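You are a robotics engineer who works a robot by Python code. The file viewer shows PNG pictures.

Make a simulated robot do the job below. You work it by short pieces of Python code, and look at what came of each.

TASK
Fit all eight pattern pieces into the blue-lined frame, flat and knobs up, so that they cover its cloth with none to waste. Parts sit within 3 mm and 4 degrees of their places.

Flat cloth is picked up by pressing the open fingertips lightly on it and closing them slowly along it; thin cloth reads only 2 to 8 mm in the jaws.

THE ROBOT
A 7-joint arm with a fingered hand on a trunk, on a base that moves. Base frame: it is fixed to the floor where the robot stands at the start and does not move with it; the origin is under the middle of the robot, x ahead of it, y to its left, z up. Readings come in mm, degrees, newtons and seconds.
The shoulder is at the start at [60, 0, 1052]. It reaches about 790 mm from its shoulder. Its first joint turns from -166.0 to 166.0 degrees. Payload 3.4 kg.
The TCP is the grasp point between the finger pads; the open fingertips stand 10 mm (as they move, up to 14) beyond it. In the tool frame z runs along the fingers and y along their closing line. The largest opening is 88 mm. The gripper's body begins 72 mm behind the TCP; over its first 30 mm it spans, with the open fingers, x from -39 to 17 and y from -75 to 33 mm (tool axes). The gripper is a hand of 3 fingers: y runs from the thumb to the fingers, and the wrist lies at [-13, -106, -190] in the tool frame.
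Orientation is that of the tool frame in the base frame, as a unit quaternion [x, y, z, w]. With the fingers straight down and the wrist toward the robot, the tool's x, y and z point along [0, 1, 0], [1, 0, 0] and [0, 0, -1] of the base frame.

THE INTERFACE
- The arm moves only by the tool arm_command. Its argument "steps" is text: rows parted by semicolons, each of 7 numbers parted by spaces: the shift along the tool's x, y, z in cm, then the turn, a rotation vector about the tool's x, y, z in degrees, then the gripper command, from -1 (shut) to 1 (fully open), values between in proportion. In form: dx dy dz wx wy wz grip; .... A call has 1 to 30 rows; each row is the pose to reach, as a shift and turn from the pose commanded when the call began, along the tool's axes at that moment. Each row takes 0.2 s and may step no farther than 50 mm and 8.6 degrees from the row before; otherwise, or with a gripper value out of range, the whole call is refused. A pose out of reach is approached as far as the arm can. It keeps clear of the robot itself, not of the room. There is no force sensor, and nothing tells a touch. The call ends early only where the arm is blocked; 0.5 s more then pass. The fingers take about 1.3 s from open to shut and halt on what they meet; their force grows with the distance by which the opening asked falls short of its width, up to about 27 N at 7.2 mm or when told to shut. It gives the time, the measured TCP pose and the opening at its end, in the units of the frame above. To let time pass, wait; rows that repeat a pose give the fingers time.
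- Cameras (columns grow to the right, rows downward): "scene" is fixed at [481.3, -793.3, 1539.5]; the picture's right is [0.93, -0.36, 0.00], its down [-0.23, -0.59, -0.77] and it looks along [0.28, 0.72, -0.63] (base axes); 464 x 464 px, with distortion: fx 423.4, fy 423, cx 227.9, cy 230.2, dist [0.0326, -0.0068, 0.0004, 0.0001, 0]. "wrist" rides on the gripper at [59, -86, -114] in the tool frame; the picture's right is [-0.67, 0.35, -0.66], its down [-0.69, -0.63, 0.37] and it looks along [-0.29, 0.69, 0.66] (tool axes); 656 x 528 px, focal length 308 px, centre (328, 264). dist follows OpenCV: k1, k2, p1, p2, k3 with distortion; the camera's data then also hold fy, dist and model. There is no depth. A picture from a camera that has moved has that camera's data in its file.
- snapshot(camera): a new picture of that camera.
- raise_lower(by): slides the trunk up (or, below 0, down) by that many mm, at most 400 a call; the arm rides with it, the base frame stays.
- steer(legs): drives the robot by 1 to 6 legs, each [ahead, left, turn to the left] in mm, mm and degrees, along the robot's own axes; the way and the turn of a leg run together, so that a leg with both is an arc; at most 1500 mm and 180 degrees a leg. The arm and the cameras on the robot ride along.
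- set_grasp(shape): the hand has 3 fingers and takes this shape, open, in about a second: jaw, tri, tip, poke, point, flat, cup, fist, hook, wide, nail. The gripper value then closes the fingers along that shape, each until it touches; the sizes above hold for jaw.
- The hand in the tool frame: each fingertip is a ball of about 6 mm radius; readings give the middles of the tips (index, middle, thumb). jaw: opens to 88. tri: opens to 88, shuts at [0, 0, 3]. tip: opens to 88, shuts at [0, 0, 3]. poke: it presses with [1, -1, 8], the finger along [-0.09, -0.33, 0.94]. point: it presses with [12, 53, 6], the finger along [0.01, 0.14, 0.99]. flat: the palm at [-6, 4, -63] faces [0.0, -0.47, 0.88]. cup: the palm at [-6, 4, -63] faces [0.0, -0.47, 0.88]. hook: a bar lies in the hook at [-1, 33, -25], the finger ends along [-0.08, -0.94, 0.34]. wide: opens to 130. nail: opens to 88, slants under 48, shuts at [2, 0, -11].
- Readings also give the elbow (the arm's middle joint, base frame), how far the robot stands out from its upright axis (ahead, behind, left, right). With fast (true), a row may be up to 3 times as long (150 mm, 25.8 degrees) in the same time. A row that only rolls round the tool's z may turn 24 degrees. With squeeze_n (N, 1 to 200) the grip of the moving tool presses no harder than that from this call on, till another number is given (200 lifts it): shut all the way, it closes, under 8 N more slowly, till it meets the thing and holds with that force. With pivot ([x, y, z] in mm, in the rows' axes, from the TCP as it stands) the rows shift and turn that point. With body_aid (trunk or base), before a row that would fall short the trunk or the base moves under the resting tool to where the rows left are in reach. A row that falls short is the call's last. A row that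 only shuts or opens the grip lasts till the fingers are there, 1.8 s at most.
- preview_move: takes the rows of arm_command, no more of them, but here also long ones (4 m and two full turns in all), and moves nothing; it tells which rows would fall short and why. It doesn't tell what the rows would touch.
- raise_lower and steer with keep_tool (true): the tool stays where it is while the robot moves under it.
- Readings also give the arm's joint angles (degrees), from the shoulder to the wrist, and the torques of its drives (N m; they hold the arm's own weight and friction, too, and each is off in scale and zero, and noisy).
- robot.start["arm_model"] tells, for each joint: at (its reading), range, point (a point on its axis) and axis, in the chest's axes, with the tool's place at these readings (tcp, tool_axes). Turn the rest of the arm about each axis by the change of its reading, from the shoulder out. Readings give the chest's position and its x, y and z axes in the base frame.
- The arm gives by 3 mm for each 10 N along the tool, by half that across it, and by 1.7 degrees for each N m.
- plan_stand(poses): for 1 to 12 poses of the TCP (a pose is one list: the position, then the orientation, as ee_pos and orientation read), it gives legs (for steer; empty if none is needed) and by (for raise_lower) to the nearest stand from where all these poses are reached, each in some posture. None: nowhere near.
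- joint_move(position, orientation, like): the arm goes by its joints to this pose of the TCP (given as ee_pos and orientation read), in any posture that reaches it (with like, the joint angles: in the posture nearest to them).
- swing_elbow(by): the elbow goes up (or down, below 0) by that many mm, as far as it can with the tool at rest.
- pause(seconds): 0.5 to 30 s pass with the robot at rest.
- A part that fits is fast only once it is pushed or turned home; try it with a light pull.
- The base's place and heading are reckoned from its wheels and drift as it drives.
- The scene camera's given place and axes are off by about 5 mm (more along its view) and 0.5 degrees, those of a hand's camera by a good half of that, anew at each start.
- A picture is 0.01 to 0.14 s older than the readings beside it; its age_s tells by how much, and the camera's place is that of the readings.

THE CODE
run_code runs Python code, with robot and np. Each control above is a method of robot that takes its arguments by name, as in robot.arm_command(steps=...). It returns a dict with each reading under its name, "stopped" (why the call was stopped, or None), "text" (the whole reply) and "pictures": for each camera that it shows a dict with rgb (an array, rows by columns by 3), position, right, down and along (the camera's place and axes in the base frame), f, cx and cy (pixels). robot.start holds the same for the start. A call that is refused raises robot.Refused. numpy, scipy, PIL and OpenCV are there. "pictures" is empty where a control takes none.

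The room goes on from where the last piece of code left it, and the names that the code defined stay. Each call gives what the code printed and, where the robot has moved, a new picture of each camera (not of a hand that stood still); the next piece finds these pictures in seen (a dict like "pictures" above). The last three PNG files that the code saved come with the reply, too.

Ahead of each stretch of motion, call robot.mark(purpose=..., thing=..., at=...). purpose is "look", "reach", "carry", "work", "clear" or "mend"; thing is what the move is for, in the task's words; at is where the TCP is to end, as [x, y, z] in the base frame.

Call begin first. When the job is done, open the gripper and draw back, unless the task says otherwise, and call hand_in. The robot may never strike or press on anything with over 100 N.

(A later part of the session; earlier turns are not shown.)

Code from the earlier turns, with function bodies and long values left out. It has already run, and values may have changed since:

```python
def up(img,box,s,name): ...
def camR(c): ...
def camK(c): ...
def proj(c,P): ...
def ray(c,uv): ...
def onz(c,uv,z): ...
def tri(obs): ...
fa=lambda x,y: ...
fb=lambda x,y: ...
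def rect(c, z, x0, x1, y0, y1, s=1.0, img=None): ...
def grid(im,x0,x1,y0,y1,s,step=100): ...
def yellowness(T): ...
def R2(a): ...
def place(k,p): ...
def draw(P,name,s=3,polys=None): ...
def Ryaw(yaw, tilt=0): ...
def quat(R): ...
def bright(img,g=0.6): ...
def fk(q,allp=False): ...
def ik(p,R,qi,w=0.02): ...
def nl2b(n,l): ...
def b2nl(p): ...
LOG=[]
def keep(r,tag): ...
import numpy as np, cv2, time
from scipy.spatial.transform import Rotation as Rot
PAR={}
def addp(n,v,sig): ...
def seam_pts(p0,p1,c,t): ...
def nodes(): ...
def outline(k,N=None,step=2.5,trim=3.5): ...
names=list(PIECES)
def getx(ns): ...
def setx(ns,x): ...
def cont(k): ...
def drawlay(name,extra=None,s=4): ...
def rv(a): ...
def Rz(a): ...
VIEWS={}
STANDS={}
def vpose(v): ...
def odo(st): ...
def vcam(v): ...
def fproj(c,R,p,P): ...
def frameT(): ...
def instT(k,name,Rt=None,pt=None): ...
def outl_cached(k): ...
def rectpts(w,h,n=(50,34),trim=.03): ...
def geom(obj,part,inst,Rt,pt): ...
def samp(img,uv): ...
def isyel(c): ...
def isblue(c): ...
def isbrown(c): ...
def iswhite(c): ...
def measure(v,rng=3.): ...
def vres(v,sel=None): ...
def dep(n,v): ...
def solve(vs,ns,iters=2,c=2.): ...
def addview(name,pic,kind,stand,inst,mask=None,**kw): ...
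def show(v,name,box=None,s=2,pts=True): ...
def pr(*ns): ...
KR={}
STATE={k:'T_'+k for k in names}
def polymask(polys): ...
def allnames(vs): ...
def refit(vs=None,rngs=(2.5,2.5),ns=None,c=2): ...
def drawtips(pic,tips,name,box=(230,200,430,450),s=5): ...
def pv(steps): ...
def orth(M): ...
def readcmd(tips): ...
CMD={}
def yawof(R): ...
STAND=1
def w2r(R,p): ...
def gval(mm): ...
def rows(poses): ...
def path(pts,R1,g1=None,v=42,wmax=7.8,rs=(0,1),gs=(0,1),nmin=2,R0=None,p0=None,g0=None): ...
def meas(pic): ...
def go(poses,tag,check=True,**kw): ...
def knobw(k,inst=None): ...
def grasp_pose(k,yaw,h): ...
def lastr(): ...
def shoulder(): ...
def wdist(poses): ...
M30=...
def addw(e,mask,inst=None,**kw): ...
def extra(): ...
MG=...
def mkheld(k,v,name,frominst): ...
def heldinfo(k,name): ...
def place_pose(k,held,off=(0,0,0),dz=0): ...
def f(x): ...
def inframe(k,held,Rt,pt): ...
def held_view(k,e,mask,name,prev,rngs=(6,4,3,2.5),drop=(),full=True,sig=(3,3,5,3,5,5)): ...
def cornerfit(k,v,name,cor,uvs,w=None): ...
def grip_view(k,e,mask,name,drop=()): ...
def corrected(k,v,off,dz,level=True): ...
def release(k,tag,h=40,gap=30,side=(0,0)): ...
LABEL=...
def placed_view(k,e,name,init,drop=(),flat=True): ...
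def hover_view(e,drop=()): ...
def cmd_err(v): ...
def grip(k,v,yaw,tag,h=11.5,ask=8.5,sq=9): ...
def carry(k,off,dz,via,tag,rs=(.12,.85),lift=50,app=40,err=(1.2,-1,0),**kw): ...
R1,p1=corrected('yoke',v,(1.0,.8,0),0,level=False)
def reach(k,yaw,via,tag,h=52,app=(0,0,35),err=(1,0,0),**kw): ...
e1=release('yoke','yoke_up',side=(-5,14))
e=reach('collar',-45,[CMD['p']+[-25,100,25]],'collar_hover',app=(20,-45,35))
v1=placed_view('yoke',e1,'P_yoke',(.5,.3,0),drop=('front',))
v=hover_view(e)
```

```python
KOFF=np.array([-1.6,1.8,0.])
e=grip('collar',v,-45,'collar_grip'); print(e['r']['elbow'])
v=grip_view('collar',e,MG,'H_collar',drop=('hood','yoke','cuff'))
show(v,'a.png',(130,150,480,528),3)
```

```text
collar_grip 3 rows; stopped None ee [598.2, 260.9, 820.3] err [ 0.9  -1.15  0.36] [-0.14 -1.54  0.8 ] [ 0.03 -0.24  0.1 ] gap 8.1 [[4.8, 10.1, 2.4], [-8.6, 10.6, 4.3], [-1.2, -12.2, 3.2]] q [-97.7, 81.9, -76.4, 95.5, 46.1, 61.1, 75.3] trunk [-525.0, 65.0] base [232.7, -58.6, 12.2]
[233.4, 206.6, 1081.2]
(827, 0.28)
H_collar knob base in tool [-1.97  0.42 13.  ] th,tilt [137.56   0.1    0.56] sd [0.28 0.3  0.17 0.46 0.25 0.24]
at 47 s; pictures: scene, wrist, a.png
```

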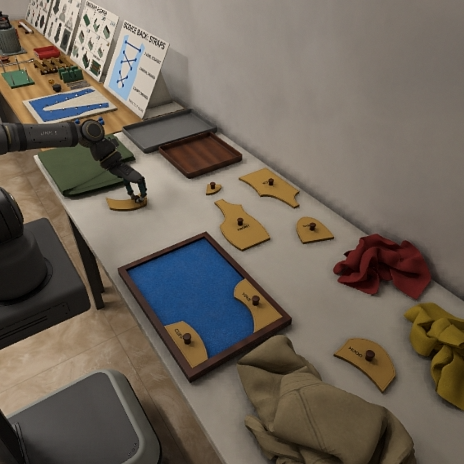

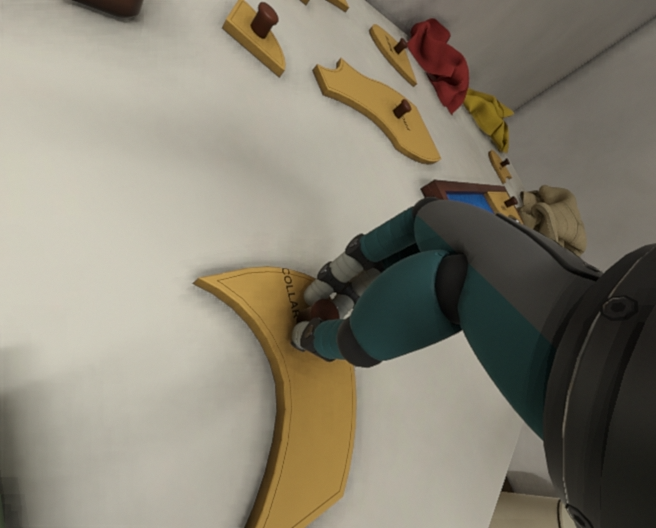

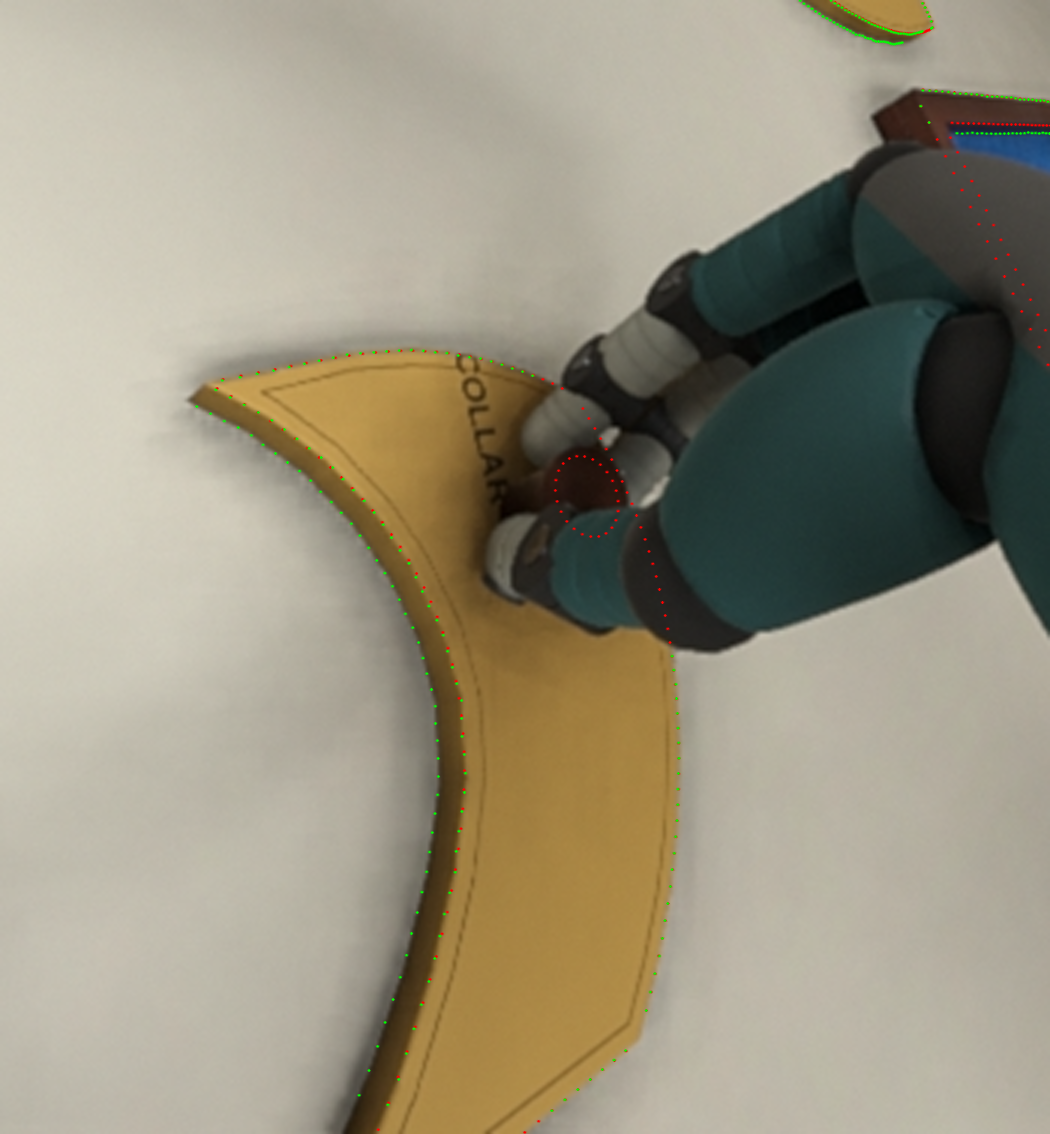

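```python
e=carry('collar',(-3,-4,0),20,[[690,130,895],[715,-80,895]],'collar_over',err=(.7,0,0),rs=(.08,.88)); print(e['r']['elbow'])
v=held_view('collar',e,MG,'H_collar2','H_collar',rngs=(9,7,5,3,2.5),drop=('front','yoke'))
show(v,'a.png',(130,150,480,528),3)
```

```text
[437. 433. 418. 394. 373. 353. 336. 323. 317. 317. 325. 340. 360. 384. 411. 435. 448. 453. 453.] 54.73276970629561
collar_over 19 rows; stopped None ee [699.5, -224.5, 852.2] err [ 1.68  0.51 -0.06] [ 2.43 -0.96  0.19] [ 0.05 -0.18 -0.2 ] gap 7.2 [[6.1, 9.4, 3.4], [-9.1, 10.0, 4.3], [1.2, -12.0, 3.3]] q [32.1, 44.0, -22.9, 90.4, 59.9, 67.2, -126.3] trunk [-525.0, 65.0] base [232.7, -58.6, 12.2]
[477.4, -127.8, 1216.3]
(754, 0.28)
H_collar2 knob base in tool [ 0.39  0.57 12.63] th,tilt [136.22  -2.65 -11.39] sd [0.27 0.32 0.16 0.5  0.26 0.23]
in frame (array([-4.02, -4.18, -1.53, 19.22, -5.98, 10.63]), np.float64(6.2)) d [-0.01  0.03  0.   -0.24  0.46 -0.52]
at 52 s; pictures: scene, wrist, a.png
```

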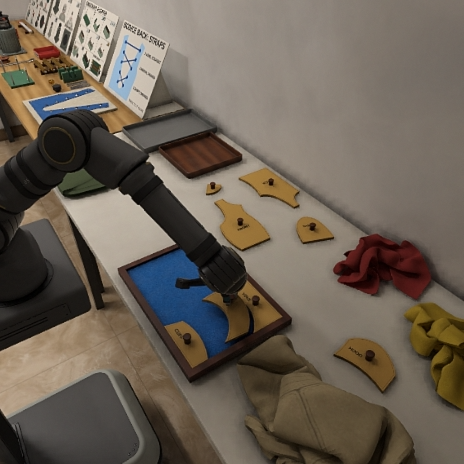

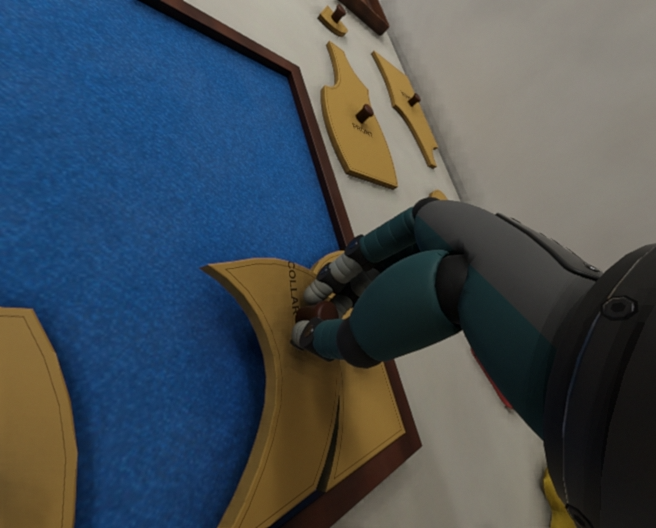

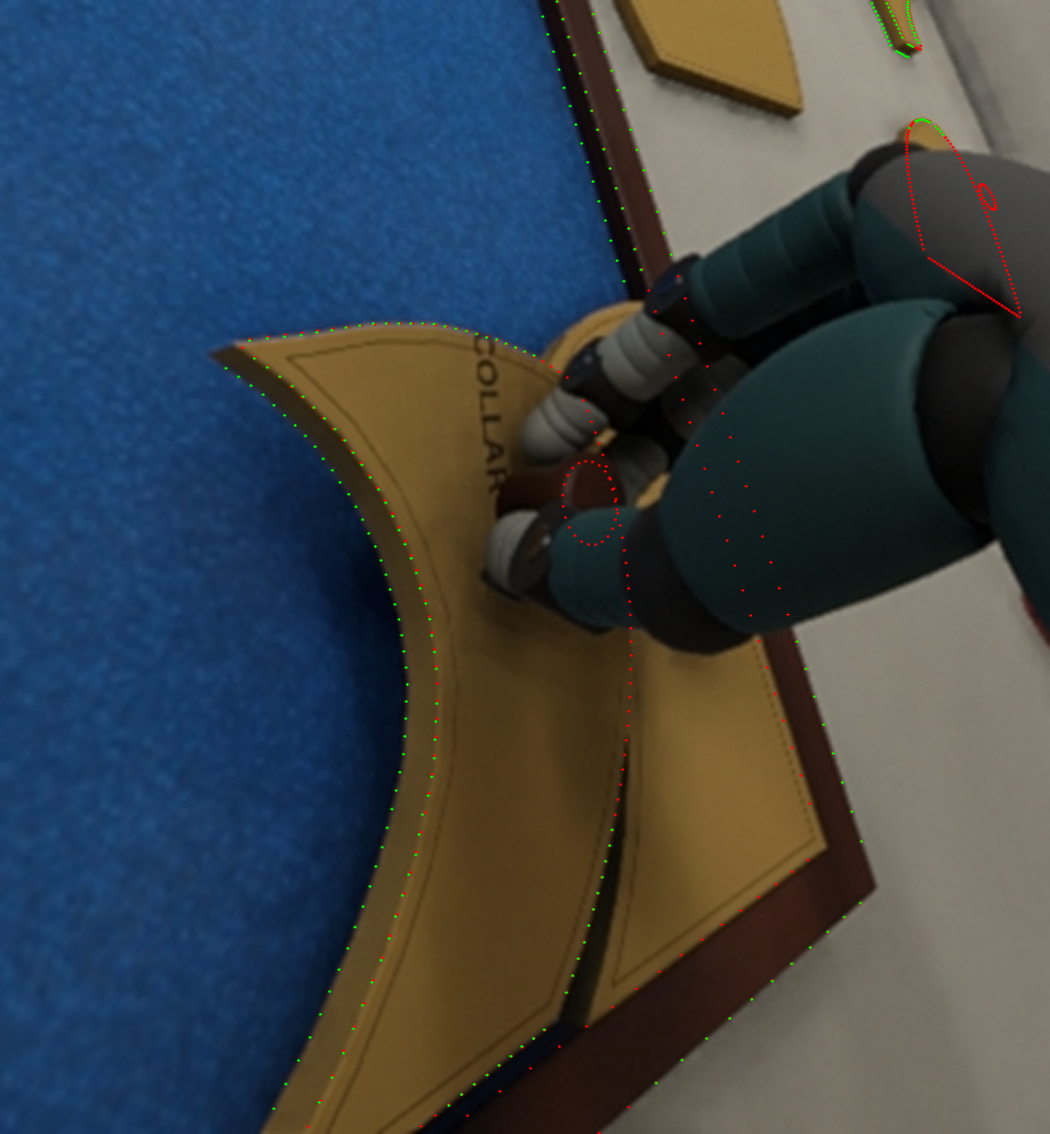

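```python
def flatten(k,src_,name,piv=(0,0,3.5)):
    R,t=instT(k,src_,np.eye(3),np.zeros(3)); z=R[:,2]; ax=np.cross(z,[0,0,-1.]); D=Rot.from_rotvec(ax/np.linalg.norm(ax)*np.arcsin(np.linalg.norm(ax))).as_matrix()
    piv=np.array(piv,float); ref=piv+D@(R@np.r_[KR[k],0]+t-piv); M=np.diag([1,-1,-1.])@D@R
    addp(name,[ref[0],ref[1],np.degrees(np.arctan2(M[1,0],M[0,0])),ref[2],0,0],[3,3,5,3,5,5])
for k in names:
    p=outline(k,step=1,trim=.5)[0]; m=cv2.moments(p.astype(np.float32)); print(k,round(m['m00']),(np.array([m['m10'],m['m01']])/m['m00']-PAR['kn_'+k]).round(1))
flatten('collar','H_collar2','H_collarF'); heldinfo('collar','H_collarF'); STATE['collar']='H_collarF'
R1,p1=corrected('collar',v,(-2.5,-2.5,0),0); print(p1-CMD['p'],yawof(R1),R1[:,2])
e=go(path([p1+[0,0,14],p1],R1,v=6,rs=(0,.4)),'collar_low')
v=held_view('collar',e,MG,'H_collar3','H_collarF',rngs=(7,5,3,2.5),drop=('front','yoke'))
show(v,'a.png',(130,150,480,528),3)
```

```text
back 17866 [0.4 0.3]
small 1814 [-0.5 -0.2]
pocket 7151 [0.7 0.5]
front 17458 [-0.3  0.3]
yoke 6649 [0.3 0. ]
collar 5891 [23.1 -7.3]
hood 7006 [-0.6 -0.3]
cuff 5068 [0.1 0.5]
H_collarF knob base in tool [-1.43  0.15 12.54] th,tilt [136.22   0.     0.  ] sd [0. 0. 0. 0. 0. 0.]
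[  0.59610111   0.25873518 -20.12042954] 56.27815074275436 [-0.00234833 -0.00092347 -0.99999682]
collar_low 5 rows; stopped None ee [698.4, -225.8, 831.5] err [-0.01 -1.05 -0.64] [ 1.63 -0.2   0.7 ] [ 0.1   0.22 -0.19] gap 8.4 [[5.1, 9.9, 4.5], [-9.3, 11.3, 2.9], [1.2, -12.0, 3.3]] q [32.7, 46.7, -21.9, 89.5, 60.1, 66.2, -128.7] trunk [-525.0, 65.0] base [232.7, -58.6, 12.2]
(715, 0.28)
H_collar3 knob base in tool [-1.75  0.37 12.4 ] th,tilt [137.01  -0.3    0.27] sd [0.27 0.29 0.16 0.45 0.27 0.25]
in frame (array([-2.44, -3.49,  0.78,  0.78, -0.02,  0.12]), np.float64(0.6)) d [-0.04  0.06 -0.01 -0.71 -0.57 -0.35]
at 53 s; pictures: scene, wrist, a.png
```

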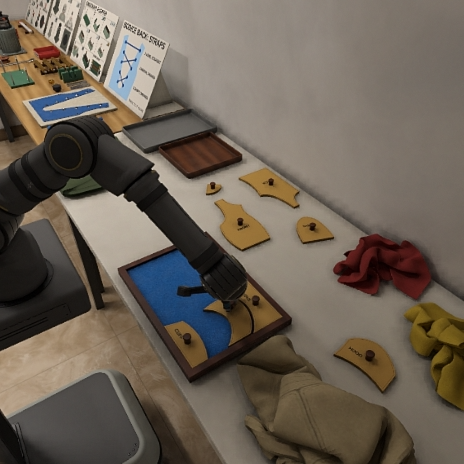

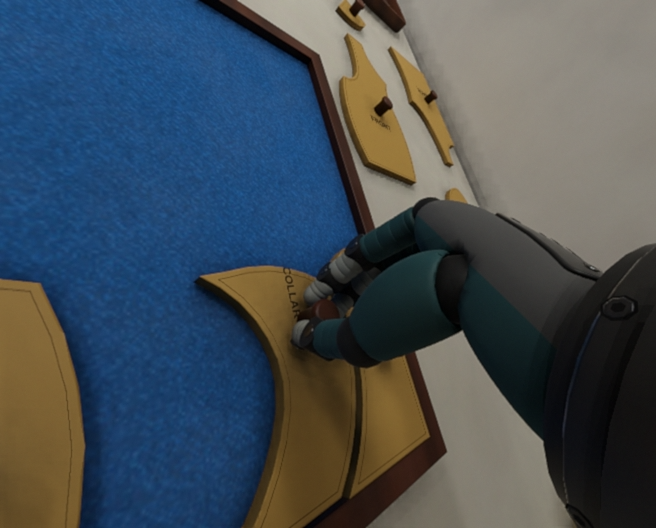

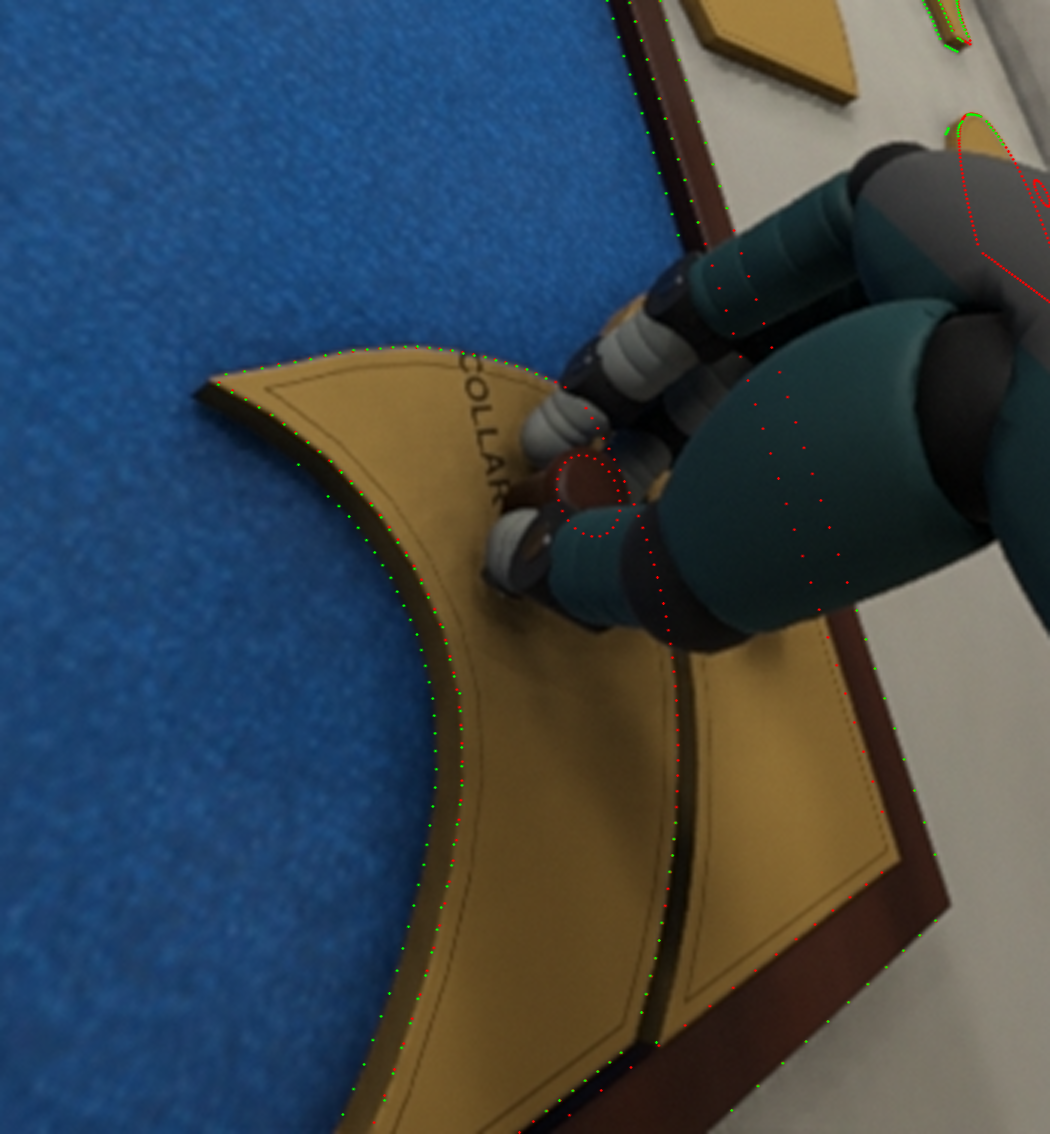

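```python
R1,p1=corrected('collar',v,(1.1,2.2,0),.5,level=False); print(p1-CMD['p'])
e=go(path([p1],R1,v=3.5),'collar_set')
v=held_view('collar',e,MG,'H_collar4','H_collar3',drop=('front','yoke','pocket'))
show(v,'a.png',(130,150,480,528),3)
```

```text
[ 6.33165947 -2.15824042 -0.27587909]
collar_set 2 rows; stopped None ee [704.8, -227.4, 832.2] err [ 0.06 -0.49  0.34] [ 1.59 -0.08  0.47] [0.01 0.19 0.09] gap 8.5 [[6.3, 9.8, 4.0], [-9.3, 11.3, 2.9], [1.2, -12.0, 3.3]] q [32.8, 47.7, -21.8, 87.7, 60.3, 66.3, -127.5] trunk [-525.0, 65.0] base [232.7, -58.6, 12.2]
(652, 0.28)
H_collar4 knob base in tool [-1.25  0.56 12.52] th,tilt [137.05  -0.16   0.43] sd [0.28 0.81 0.43 1.15 0.38 0.67]
in frame (array([ 0.02,  2.11,  0.3 , -0.08,  0.02, -0.1 ]), np.float64(-0.2)) d [ 0.06  0.06 -0.02 -0.69 -0.09 -0.56]
at 54 s; pictures: scene, wrist, a.png
```

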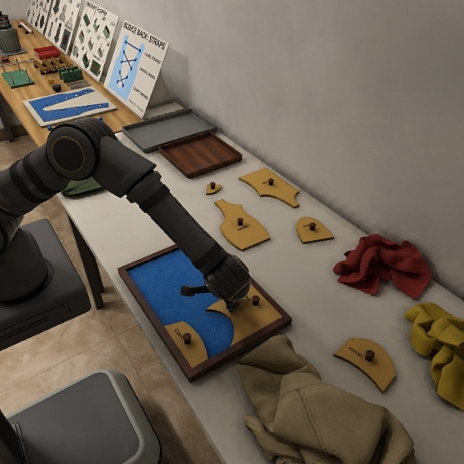

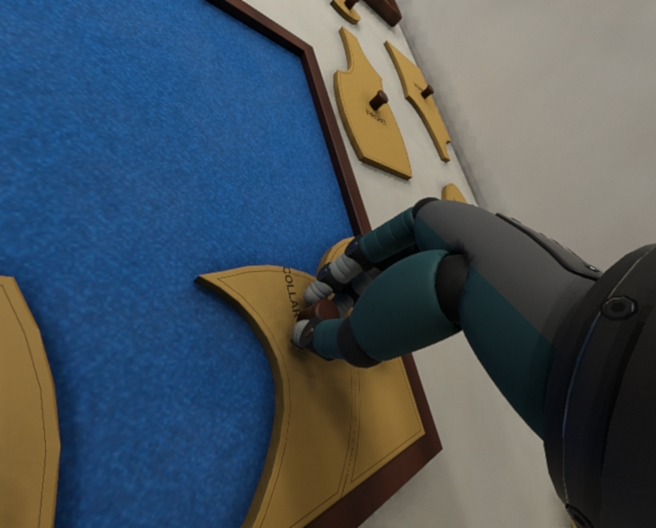

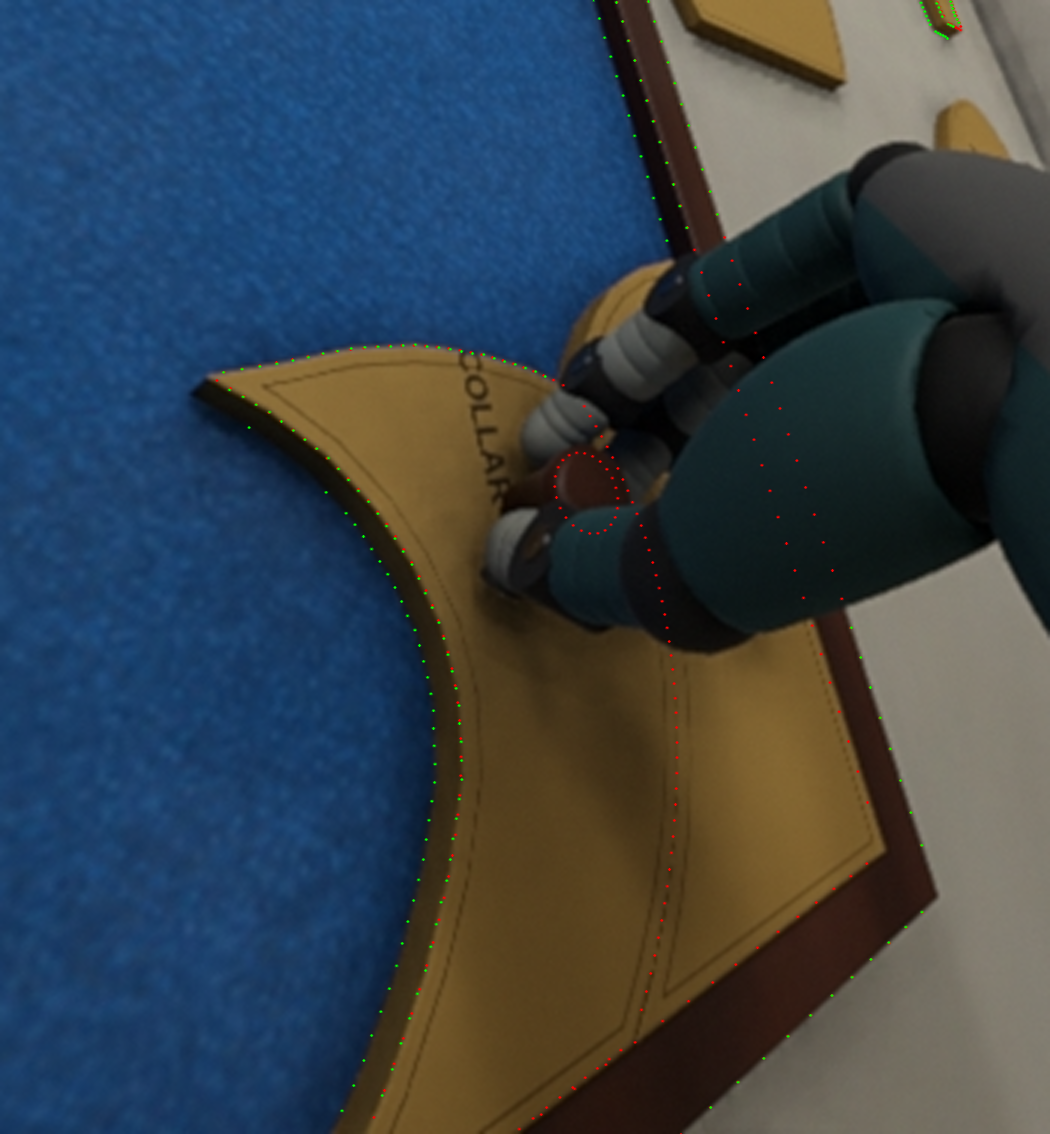

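```python
F,_=frameT(); R0=CMD['R']; p0=CMD['p']+F@np.array([.3,-1.2,0]); p1=p0+[0,12,42]
robot.mark(purpose='clear',thing=LABEL['collar'],at=p1.round().tolist())
ps=[(R0,p0,CMD['g']),(R0,p0,gval(30))]+path([p0+[0,0,25],p1],R0,gval(32),g0=gval(30),p0=p0,v=25,gs=(.5,1))
e1=go(ps,'collar_up')
v1=placed_view('collar',e1,'P_collar',(.4,1.2,0),drop=('front',))
show(v1,'a.png',(100,150,480,528),3)
pr('he','WH','fWH','gap','th','zc','zr','zt','P_yoke','P_cuff','T_back','T_hood','T_pocket','odo1')
print(b2nl(lastr()['robot x, y, heading'][:2]),{k:b2nl(knobw(k)).round() for k in names})
```

```text
collar_up 4 rows; stopped None ee [703.5, -215.8, 872.4] err [-0.14 -0.34 -1.46] [ 0.06 -1.57 -1.42] [0.   0.12 0.07] gap 29.1 [[6.0, 21.1, 4.0], [-8.8, 22.4, 2.8], [0.1, -22.8, 3.3]] q [30.7, 41.0, -22.8, 90.4, 57.5, 67.9, -123.5] trunk [-525.0, 65.0] base [232.7, -58.6, 12.2]
(821, 0.33)
P_collar [ 0.38  1.92  0.21  0.01  0.   -0.  ] +- [0.18 0.13 0.15 0.05 0.05 0.05]
he [ 0.33 -0.25 -0.25 -1.21  1.56 -2.59] +- [0.04 0.05 0.04 0.27 0.25 0.39]
WH [319.6  219.04] +- [0.28 0.18]
fWH [320.75 220.39  14.41] +- [0.22 0.17 0.03]
gap [1.1] +- [0.07]
th [7.81] +- [0.06]
zc [811.35] +- [0.46]
zr [818.85] +- [0.46]
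zt [799.34] +- [0.47]
P_yoke [0.6  0.94 0.08 0.06 0.03 0.  ] +- [0.12 0.11 0.06 0.05 0.05 0.05]
P_cuff [ 0.64 -0.6  -0.03  0.02  0.02 -0.  ] +- [0.16 0.1  0.07 0.05 0.05 0.05]
T_back [1003.92  190.95 -167.74] +- [0.99 1.38 0.13]
T_hood [ 913.01 -437.52  -66.19] +- [0.97 1.23 0.16]
T_pocket [1008.7   -46.44 -187.52] +- [0.77 1.38 0.16]
odo1 [-0.83  1.77  0.06  0.    0.03] +- [0.79 0.9  0.12 0.03 0.03]
[ 214.688149   -107.20190614] {'back': array([1021.,  -23.]), 'small': array([862.,  62.]), 'pocket': array([ 977., -259.]), 'front': array([ 828., -132.]), 'yoke': array([ 688., -391.]), 'collar': array([ 642., -372.]), 'hood': array([ 795., -620.]), 'cuff': array([ 515., -395.])}
at 57 s; pictures: scene, wrist, a.png
```

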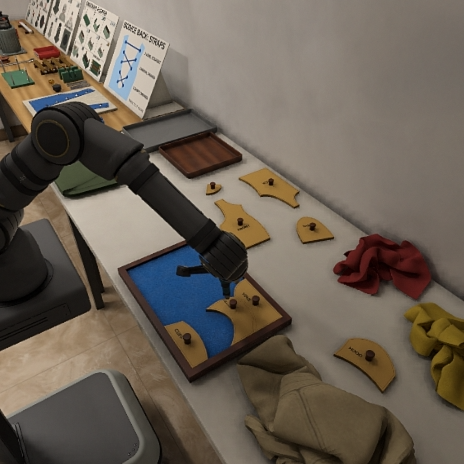

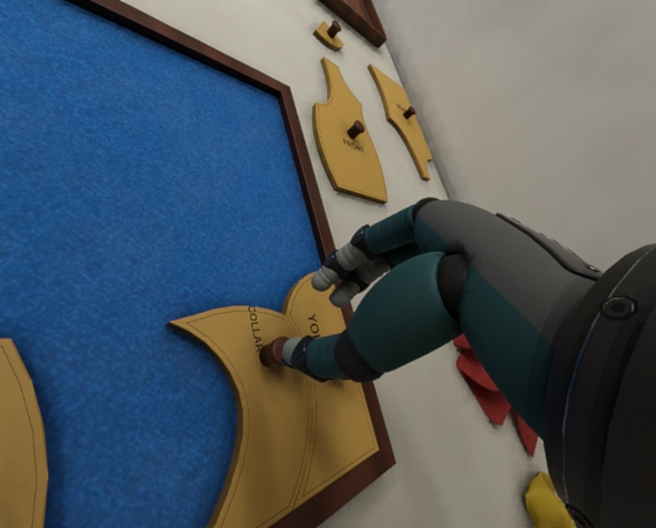

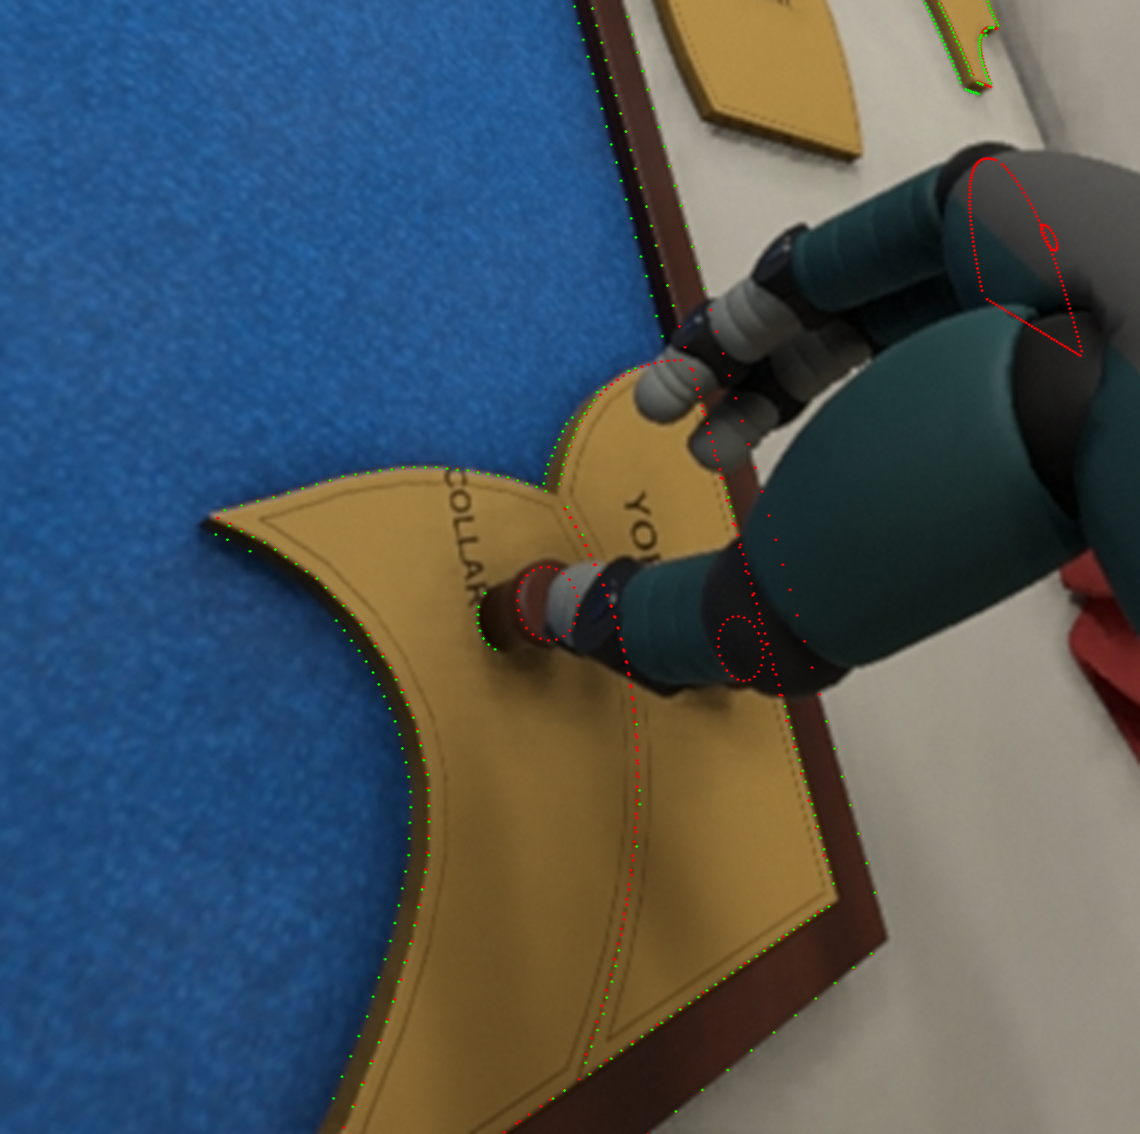

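```python
Sc=vcam(VIEWS['S0']); bp=np.array([232.7,-58.6])
up(bright(seen['scene']['rgb'],.5),(0,200,180,464),5,'a.png')
for z in (150,200,250,400): print(z,((onz(Sc,[(8,417),(18,423),(28,462),(0,409)],z)[:,:2]-bp)@R2(12.2)).round().tolist())
for z in (840,860,880,900,920):
    print(z,((onz(Sc,[(47,219),(86,288),(90,309),(0,336),(0,350)],z)[:,:2]-bp)@R2(12.2)).round().tolist())
vh=vcam(VIEWS['cuff_hover'])
for z in (850,870,900): print(z,((onz(vh,[(76,0),(67,70),(0,97)],z)[:,:2]-bp)@R2(12.2)).round().tolist())
```

```text
150 [[-140.0, 235.0], [-117.0, 195.0], [-119.0, 51.0], [-156.0, 279.0]]
200 [[-131.0, 199.0], [-109.0, 160.0], [-111.0, 21.0], [-147.0, 242.0]]
250 [[-123.0, 163.0], [-102.0, 126.0], [-104.0, -8.0], [-138.0, 204.0]]
400 [[-98.0, 54.0], [-80.0, 21.0], [-81.0, -97.0], [-112.0, 91.0]]
840 [[176.0, 249.0], [179.0, -52.0], [166.0, -115.0], [-4.0, -82.0], [-11.0, -117.0]]
860 [[174.0, 220.0], [176.0, -72.0], [163.0, -134.0], [-1.0, -102.0], [-8.0, -135.0]]
880 [[171.0, 191.0], [173.0, -93.0], [161.0, -152.0], [1.0, -122.0], [-5.0, -154.0]]
900 [[169.0, 162.0], [171.0, -113.0], [159.0, -171.0], [4.0, -141.0], [-2.0, -173.0]]
920 [[166.0, 132.0], [168.0, -134.0], [157.0, -190.0], [7.0, -161.0], [1.0, -191.0]]
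850 [[164.0, 195.0], [189.0, 158.0], [190.0, 128.0]]
870 [[180.0, 171.0], [201.0, 140.0], [202.0, 115.0]]
900 [[204.0, 136.0], [220.0, 113.0], [220.0, 95.0]]
at 57 s; pictures: a.png
```

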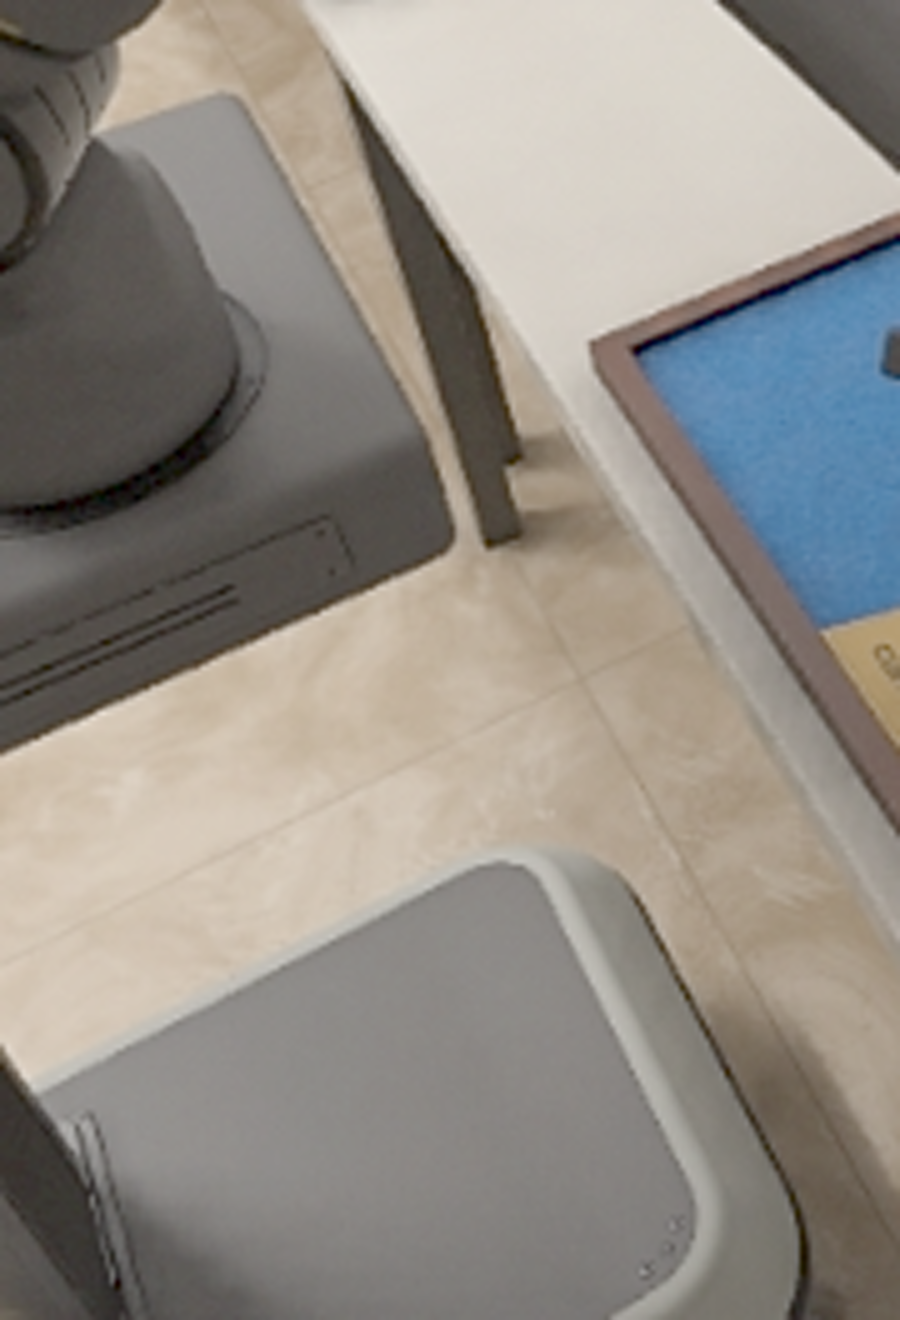

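```python
robot.mark(purpose='reach',thing=LABEL['back'],at=grasp_pose('back',12,11.5)[1].round().tolist())
r=robot.raise_lower(by=40); keep(r,'raise'); print(r['text'])
```

```text
t: 57.5
ee_pos: [704.7, -214.4, 913.0]
orientation: [0.295, 0.955, -0.001, -0.004]
finger_gap: 29.1
shape: jaw
fingertips: [[6.0, 21.1, 4.0], [-8.8, 22.4, 2.8], [0.1, -22.8, 3.3]]
joint angles: [30.1, 41.3, -23.5, 90.5, 58.1, 68.1, -123.8]
joint torques: [0.43, -11.3, -1.25, -3.77, 0.19, 0.39, 0.07]
elbow: [470.1, -119.8, 1266.8]
trunk travel left (down, up): [-565.0, 25.0]
robot x, y, heading: [232.7, -58.6, 12.2]
stands out: [480.0, 273.0, 265.0, 383.0]
chest position: [230.0, -58.4, 1091.7]
chest axes: [[0.9778, 0.2097, 0.0003], [-0.2097, 0.9778, 0.0001], [-0.0002, -0.0001, 1.0]]
at 57 s; pictures: scene, wrist
```

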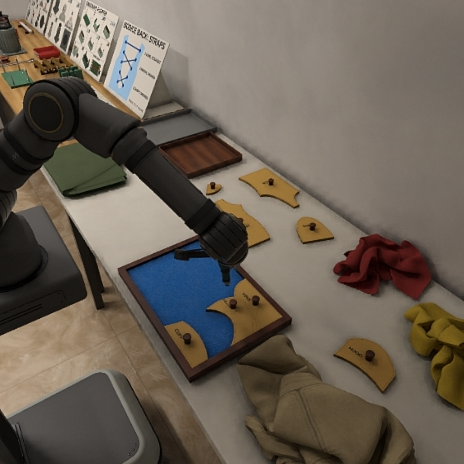

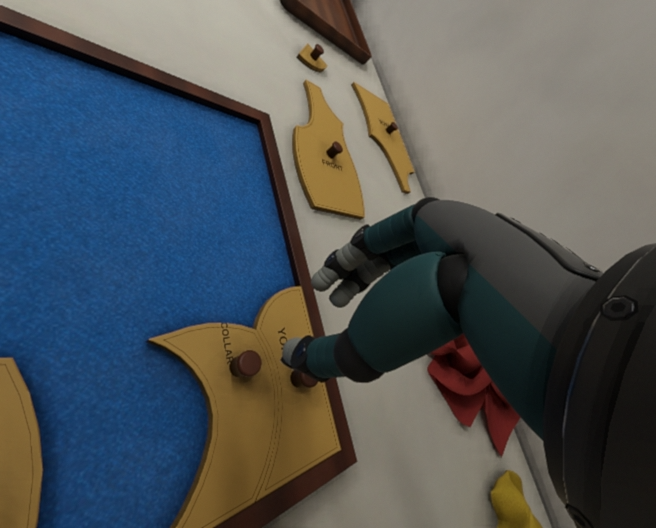

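```python
e=LOG[-1]; e['pics']=dict(seen); e['stand']=1; e['tag']='raised'; v=hover_view(e)
def drive(leg,st):
    global STAND
    r=robot.steer(legs=[leg]); e=keep(r,'stand%d'%st); print(r['text'])
    prev=STAND; STAND=st; STANDS[st]=np.array(r['robot x, y, heading'][:2]); O,t=odo(prev); c=np.r_[STANDS[st],0]; o=PAR['odo%d'%prev]
    addp('odo%d'%st,[*((O@c+t)-c)[:2],*o[2:]],[6,6,1,.05,.05])
    e['stand']=st; e['pics']={'wrist':robot.snapshot(camera='wrist')['pictures']['wrist']}
    CMD['R'],CMD['p']=readcmd(r['fingertips']); e['cmd']=dict(CMD); print(CMD['p'],yawof(CMD['R']))
    return e
e=drive([95,80,0],2)
v=addw(e,M30); refit([v],(9,7,5,3),['odo2']); print(refit(rngs=(2.5,))[v['name']]); pr('odo2','odo1'); show(v,'a.png')
```

```text
(1233, 0.32) d [ 0.07  0.01 -0.01  0.67 -0.75 -0.69]
t: 59.0
ee_pos: [780.2, -117.0, 913.5]
orientation: [0.297, 0.955, -0.002, -0.003]
finger_gap: 29.1
shape: jaw
fingertips: [[6.0, 21.1, 4.0], [-8.8, 22.4, 2.8], [0.1, -22.8, 3.3]]
joint angles: [30.1, 41.1, -23.5, 90.5, 58.0, 68.2, -123.7]
joint torques: [0.12, -11.14, -1.44, -3.88, 0.31, 0.32, 0.02]
elbow: [548.3, -23.1, 1269.1]
trunk travel left (down, up): [-565.0, 25.0]
robot x, y, heading: [303.7, 38.2, 12.1]
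stands out: [480.0, 276.0, 268.0, 383.0]
chest position: [307.8, 40.0, 1091.4]
chest axes: [[0.9782, 0.2078, 0.0001], [-0.2078, 0.9782, -0.0001], [-0.0001, 0.0001, 1.0]]
[ 780.70686308 -117.84693838  913.06004292] 55.546662753911825
(901, 0.32)
odo2 [-2.03  1.18 -0.    0.03  0.05] +- [1.17 1.53 0.16 0.05 0.04]
odo1 [-0.8   1.94  0.05  0.01  0.03] +- [0.77 0.88 0.12 0.03 0.03]
at 59 s; pictures: scene, wrist, a.png
```

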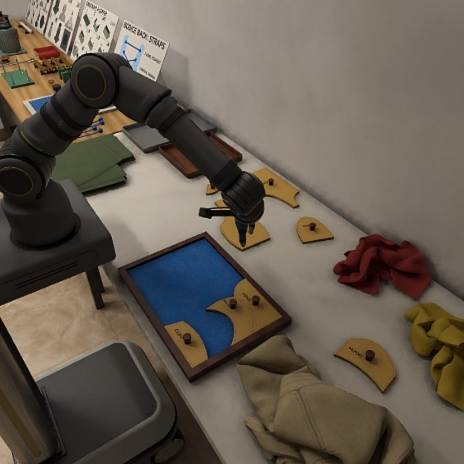

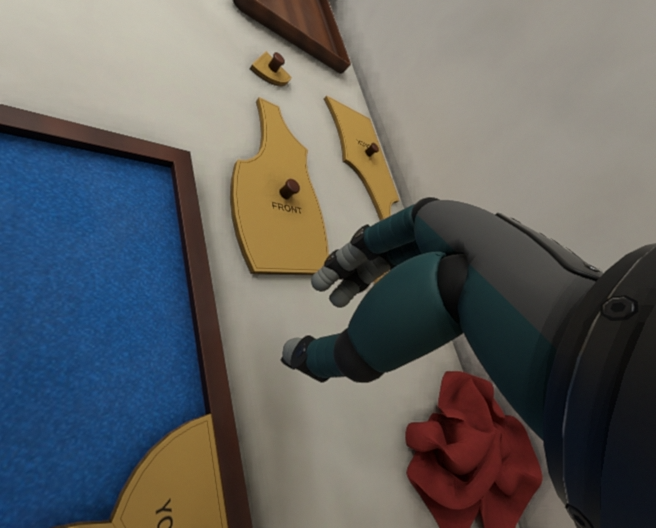

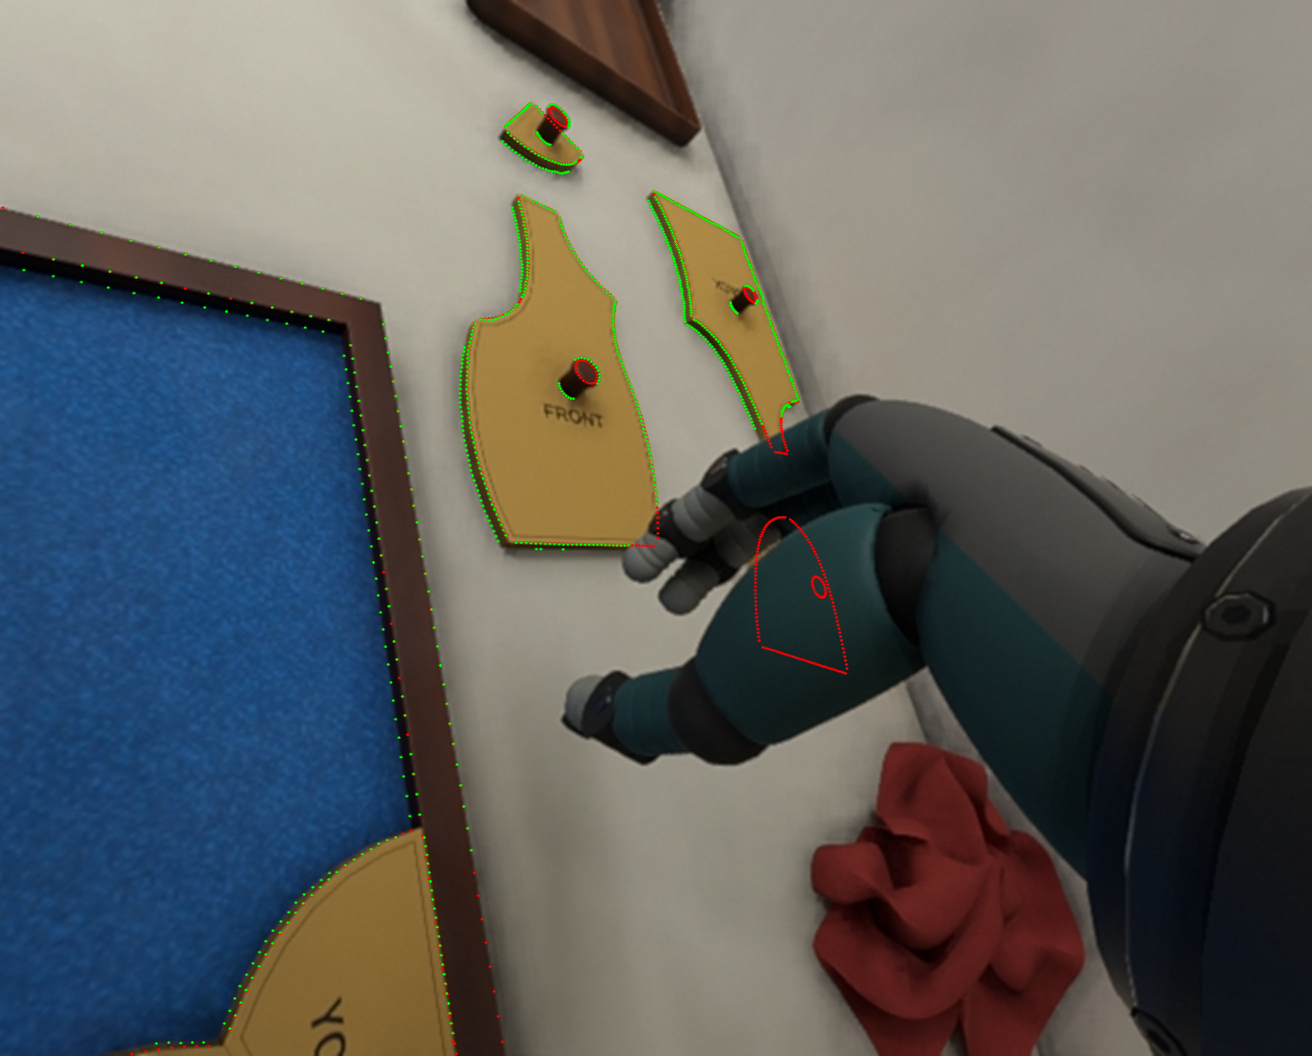

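```python
Rg,pg=grasp_pose('back',8,11.5); print(wdist([(Rg,pg,0)]))
print(robot.preview_move(steps=rows([(Rg,pg-[0,0,2],-.3)]))['text'])
e=reach('back',8,[],'back_hover',app=(-50,-50,50),err=(0,0,0)); print(e['r']['elbow'])
v=hover_view(e); show(v,'b.png')
```

```text
[550.]
every row is in reach
fingertips at the last pose, as now bent (base frame): [[1022.0, 206.0, 813.0], [1025.0, 192.0, 814.0], [980.0, 194.0, 814.0]]
[449. 443. 437. 435. 437. 445. 458. 475. 498. 523. 540. 546.]
back_hover 12 rows; stopped None ee [1000.8, 198.9, 859.5] err [-0.94  1.2  -0.27] [-0.67  0.32  0.34] [ 0.07  0.15 -0.13] gap 29.1 [[6.0, 21.1, 4.0], [-8.8, 22.4, 2.8], [0.1, -22.8, 3.3]] q [-17.9, 73.0, -40.3, 50.2, 53.8, 32.3, -18.6] trunk [-565.0, 25.0] base [303.6, 38.1, 12.1]
[602.4, 161.2, 1144.1]
(344, 0.38) d [ 0.   -0.03 -0.    0.11  0.6   0.05]
at 63 s; pictures: scene, wrist, b.png
```

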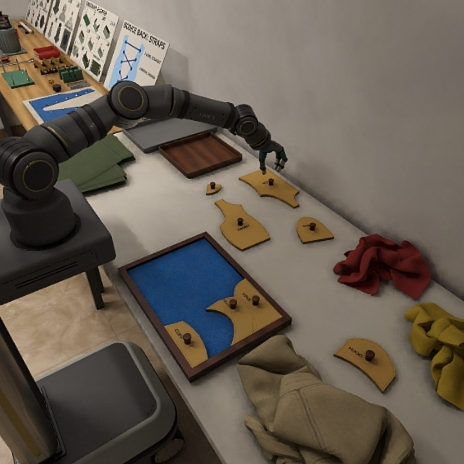

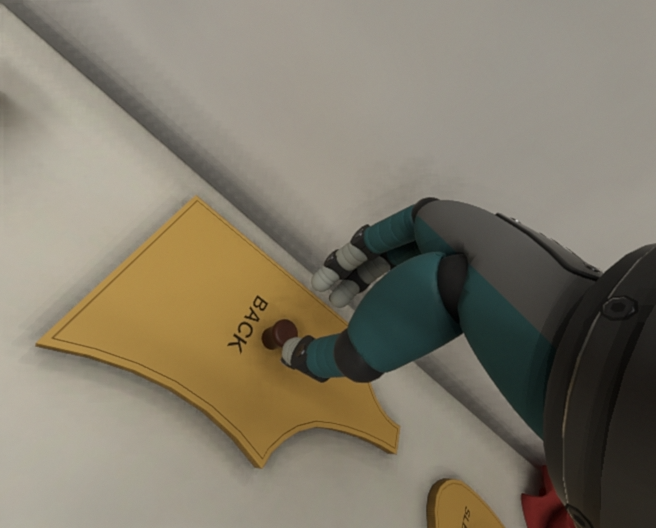

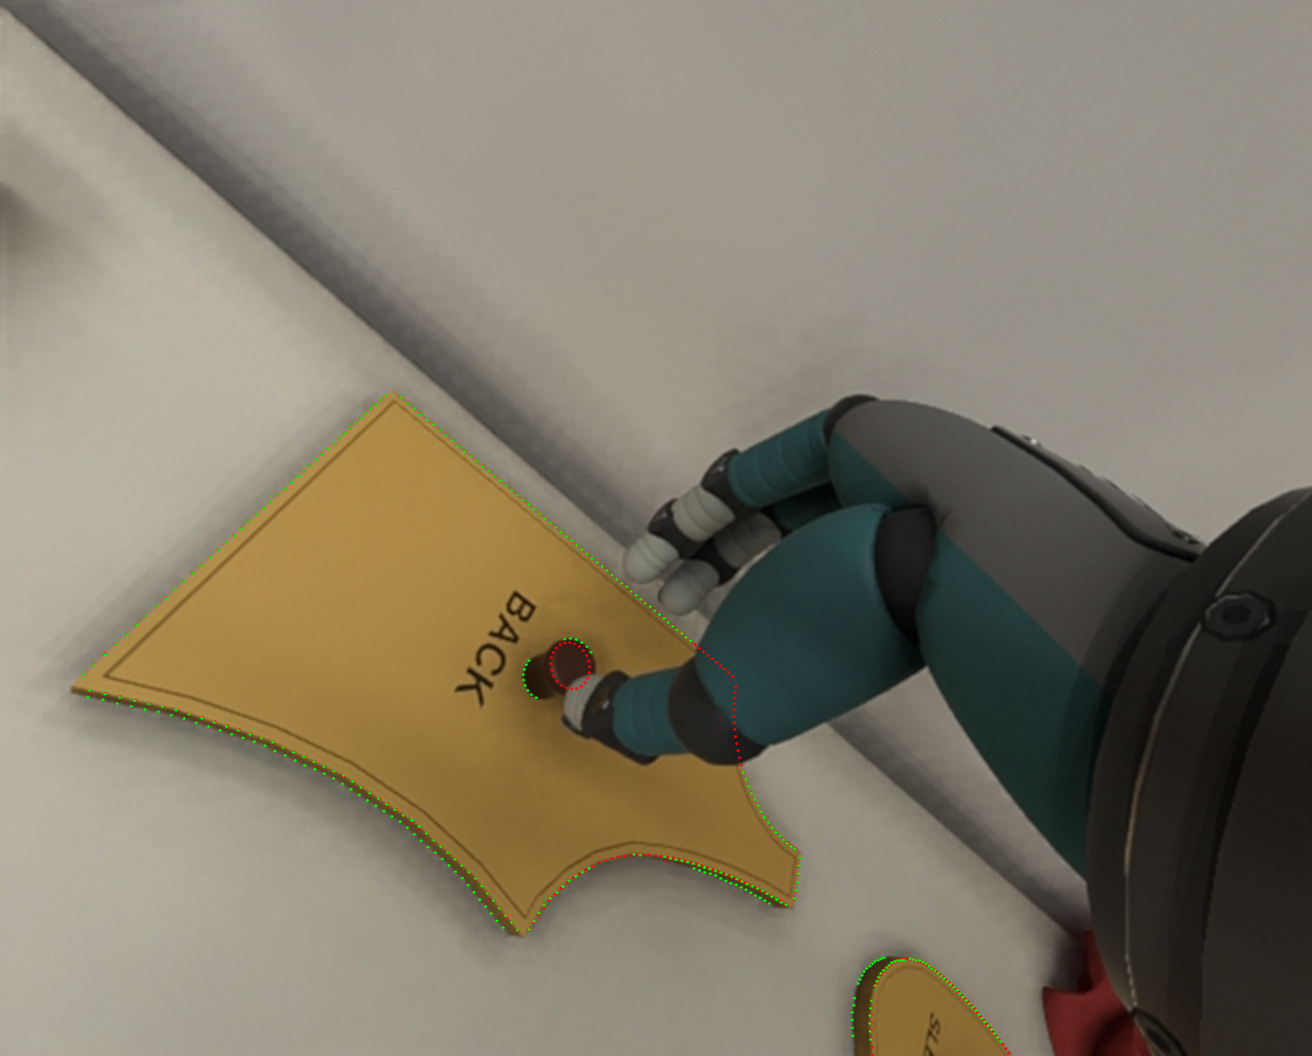

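```python
e=grip('back',v,8,'back_grip',h=11,ask=8,sq=11)
v=grip_view('back',e,MG,'H_back')
show(v,'a.png',(0,130,480,528),2)
```

```text
back_grip 4 rows; stopped None ee [1000.3, 196.9, 817.5] err [-1.8   1.32 -0.9 ] [-0.34 -0.05  0.46] [-0.08 -0.09 -0.09] gap 12.2 [[5.0, 12.0, 2.6], [-9.2, 10.3, 3.1], [0.7, -12.7, 3.6]] q [-16.2, 77.9, -37.9, 47.8, 54.4, 28.2, -19.5] trunk [-565.0, 25.0] base [303.6, 38.1, 12.1]
(321, 0.39)
H_back knob base in tool [-0.73  1.65 10.63] th,tilt [94.3   0.22 -0.18] sd [0.2  0.26 0.06 0.39 0.09 0.06]
at 64 s; pictures: scene, wrist, a.png
```

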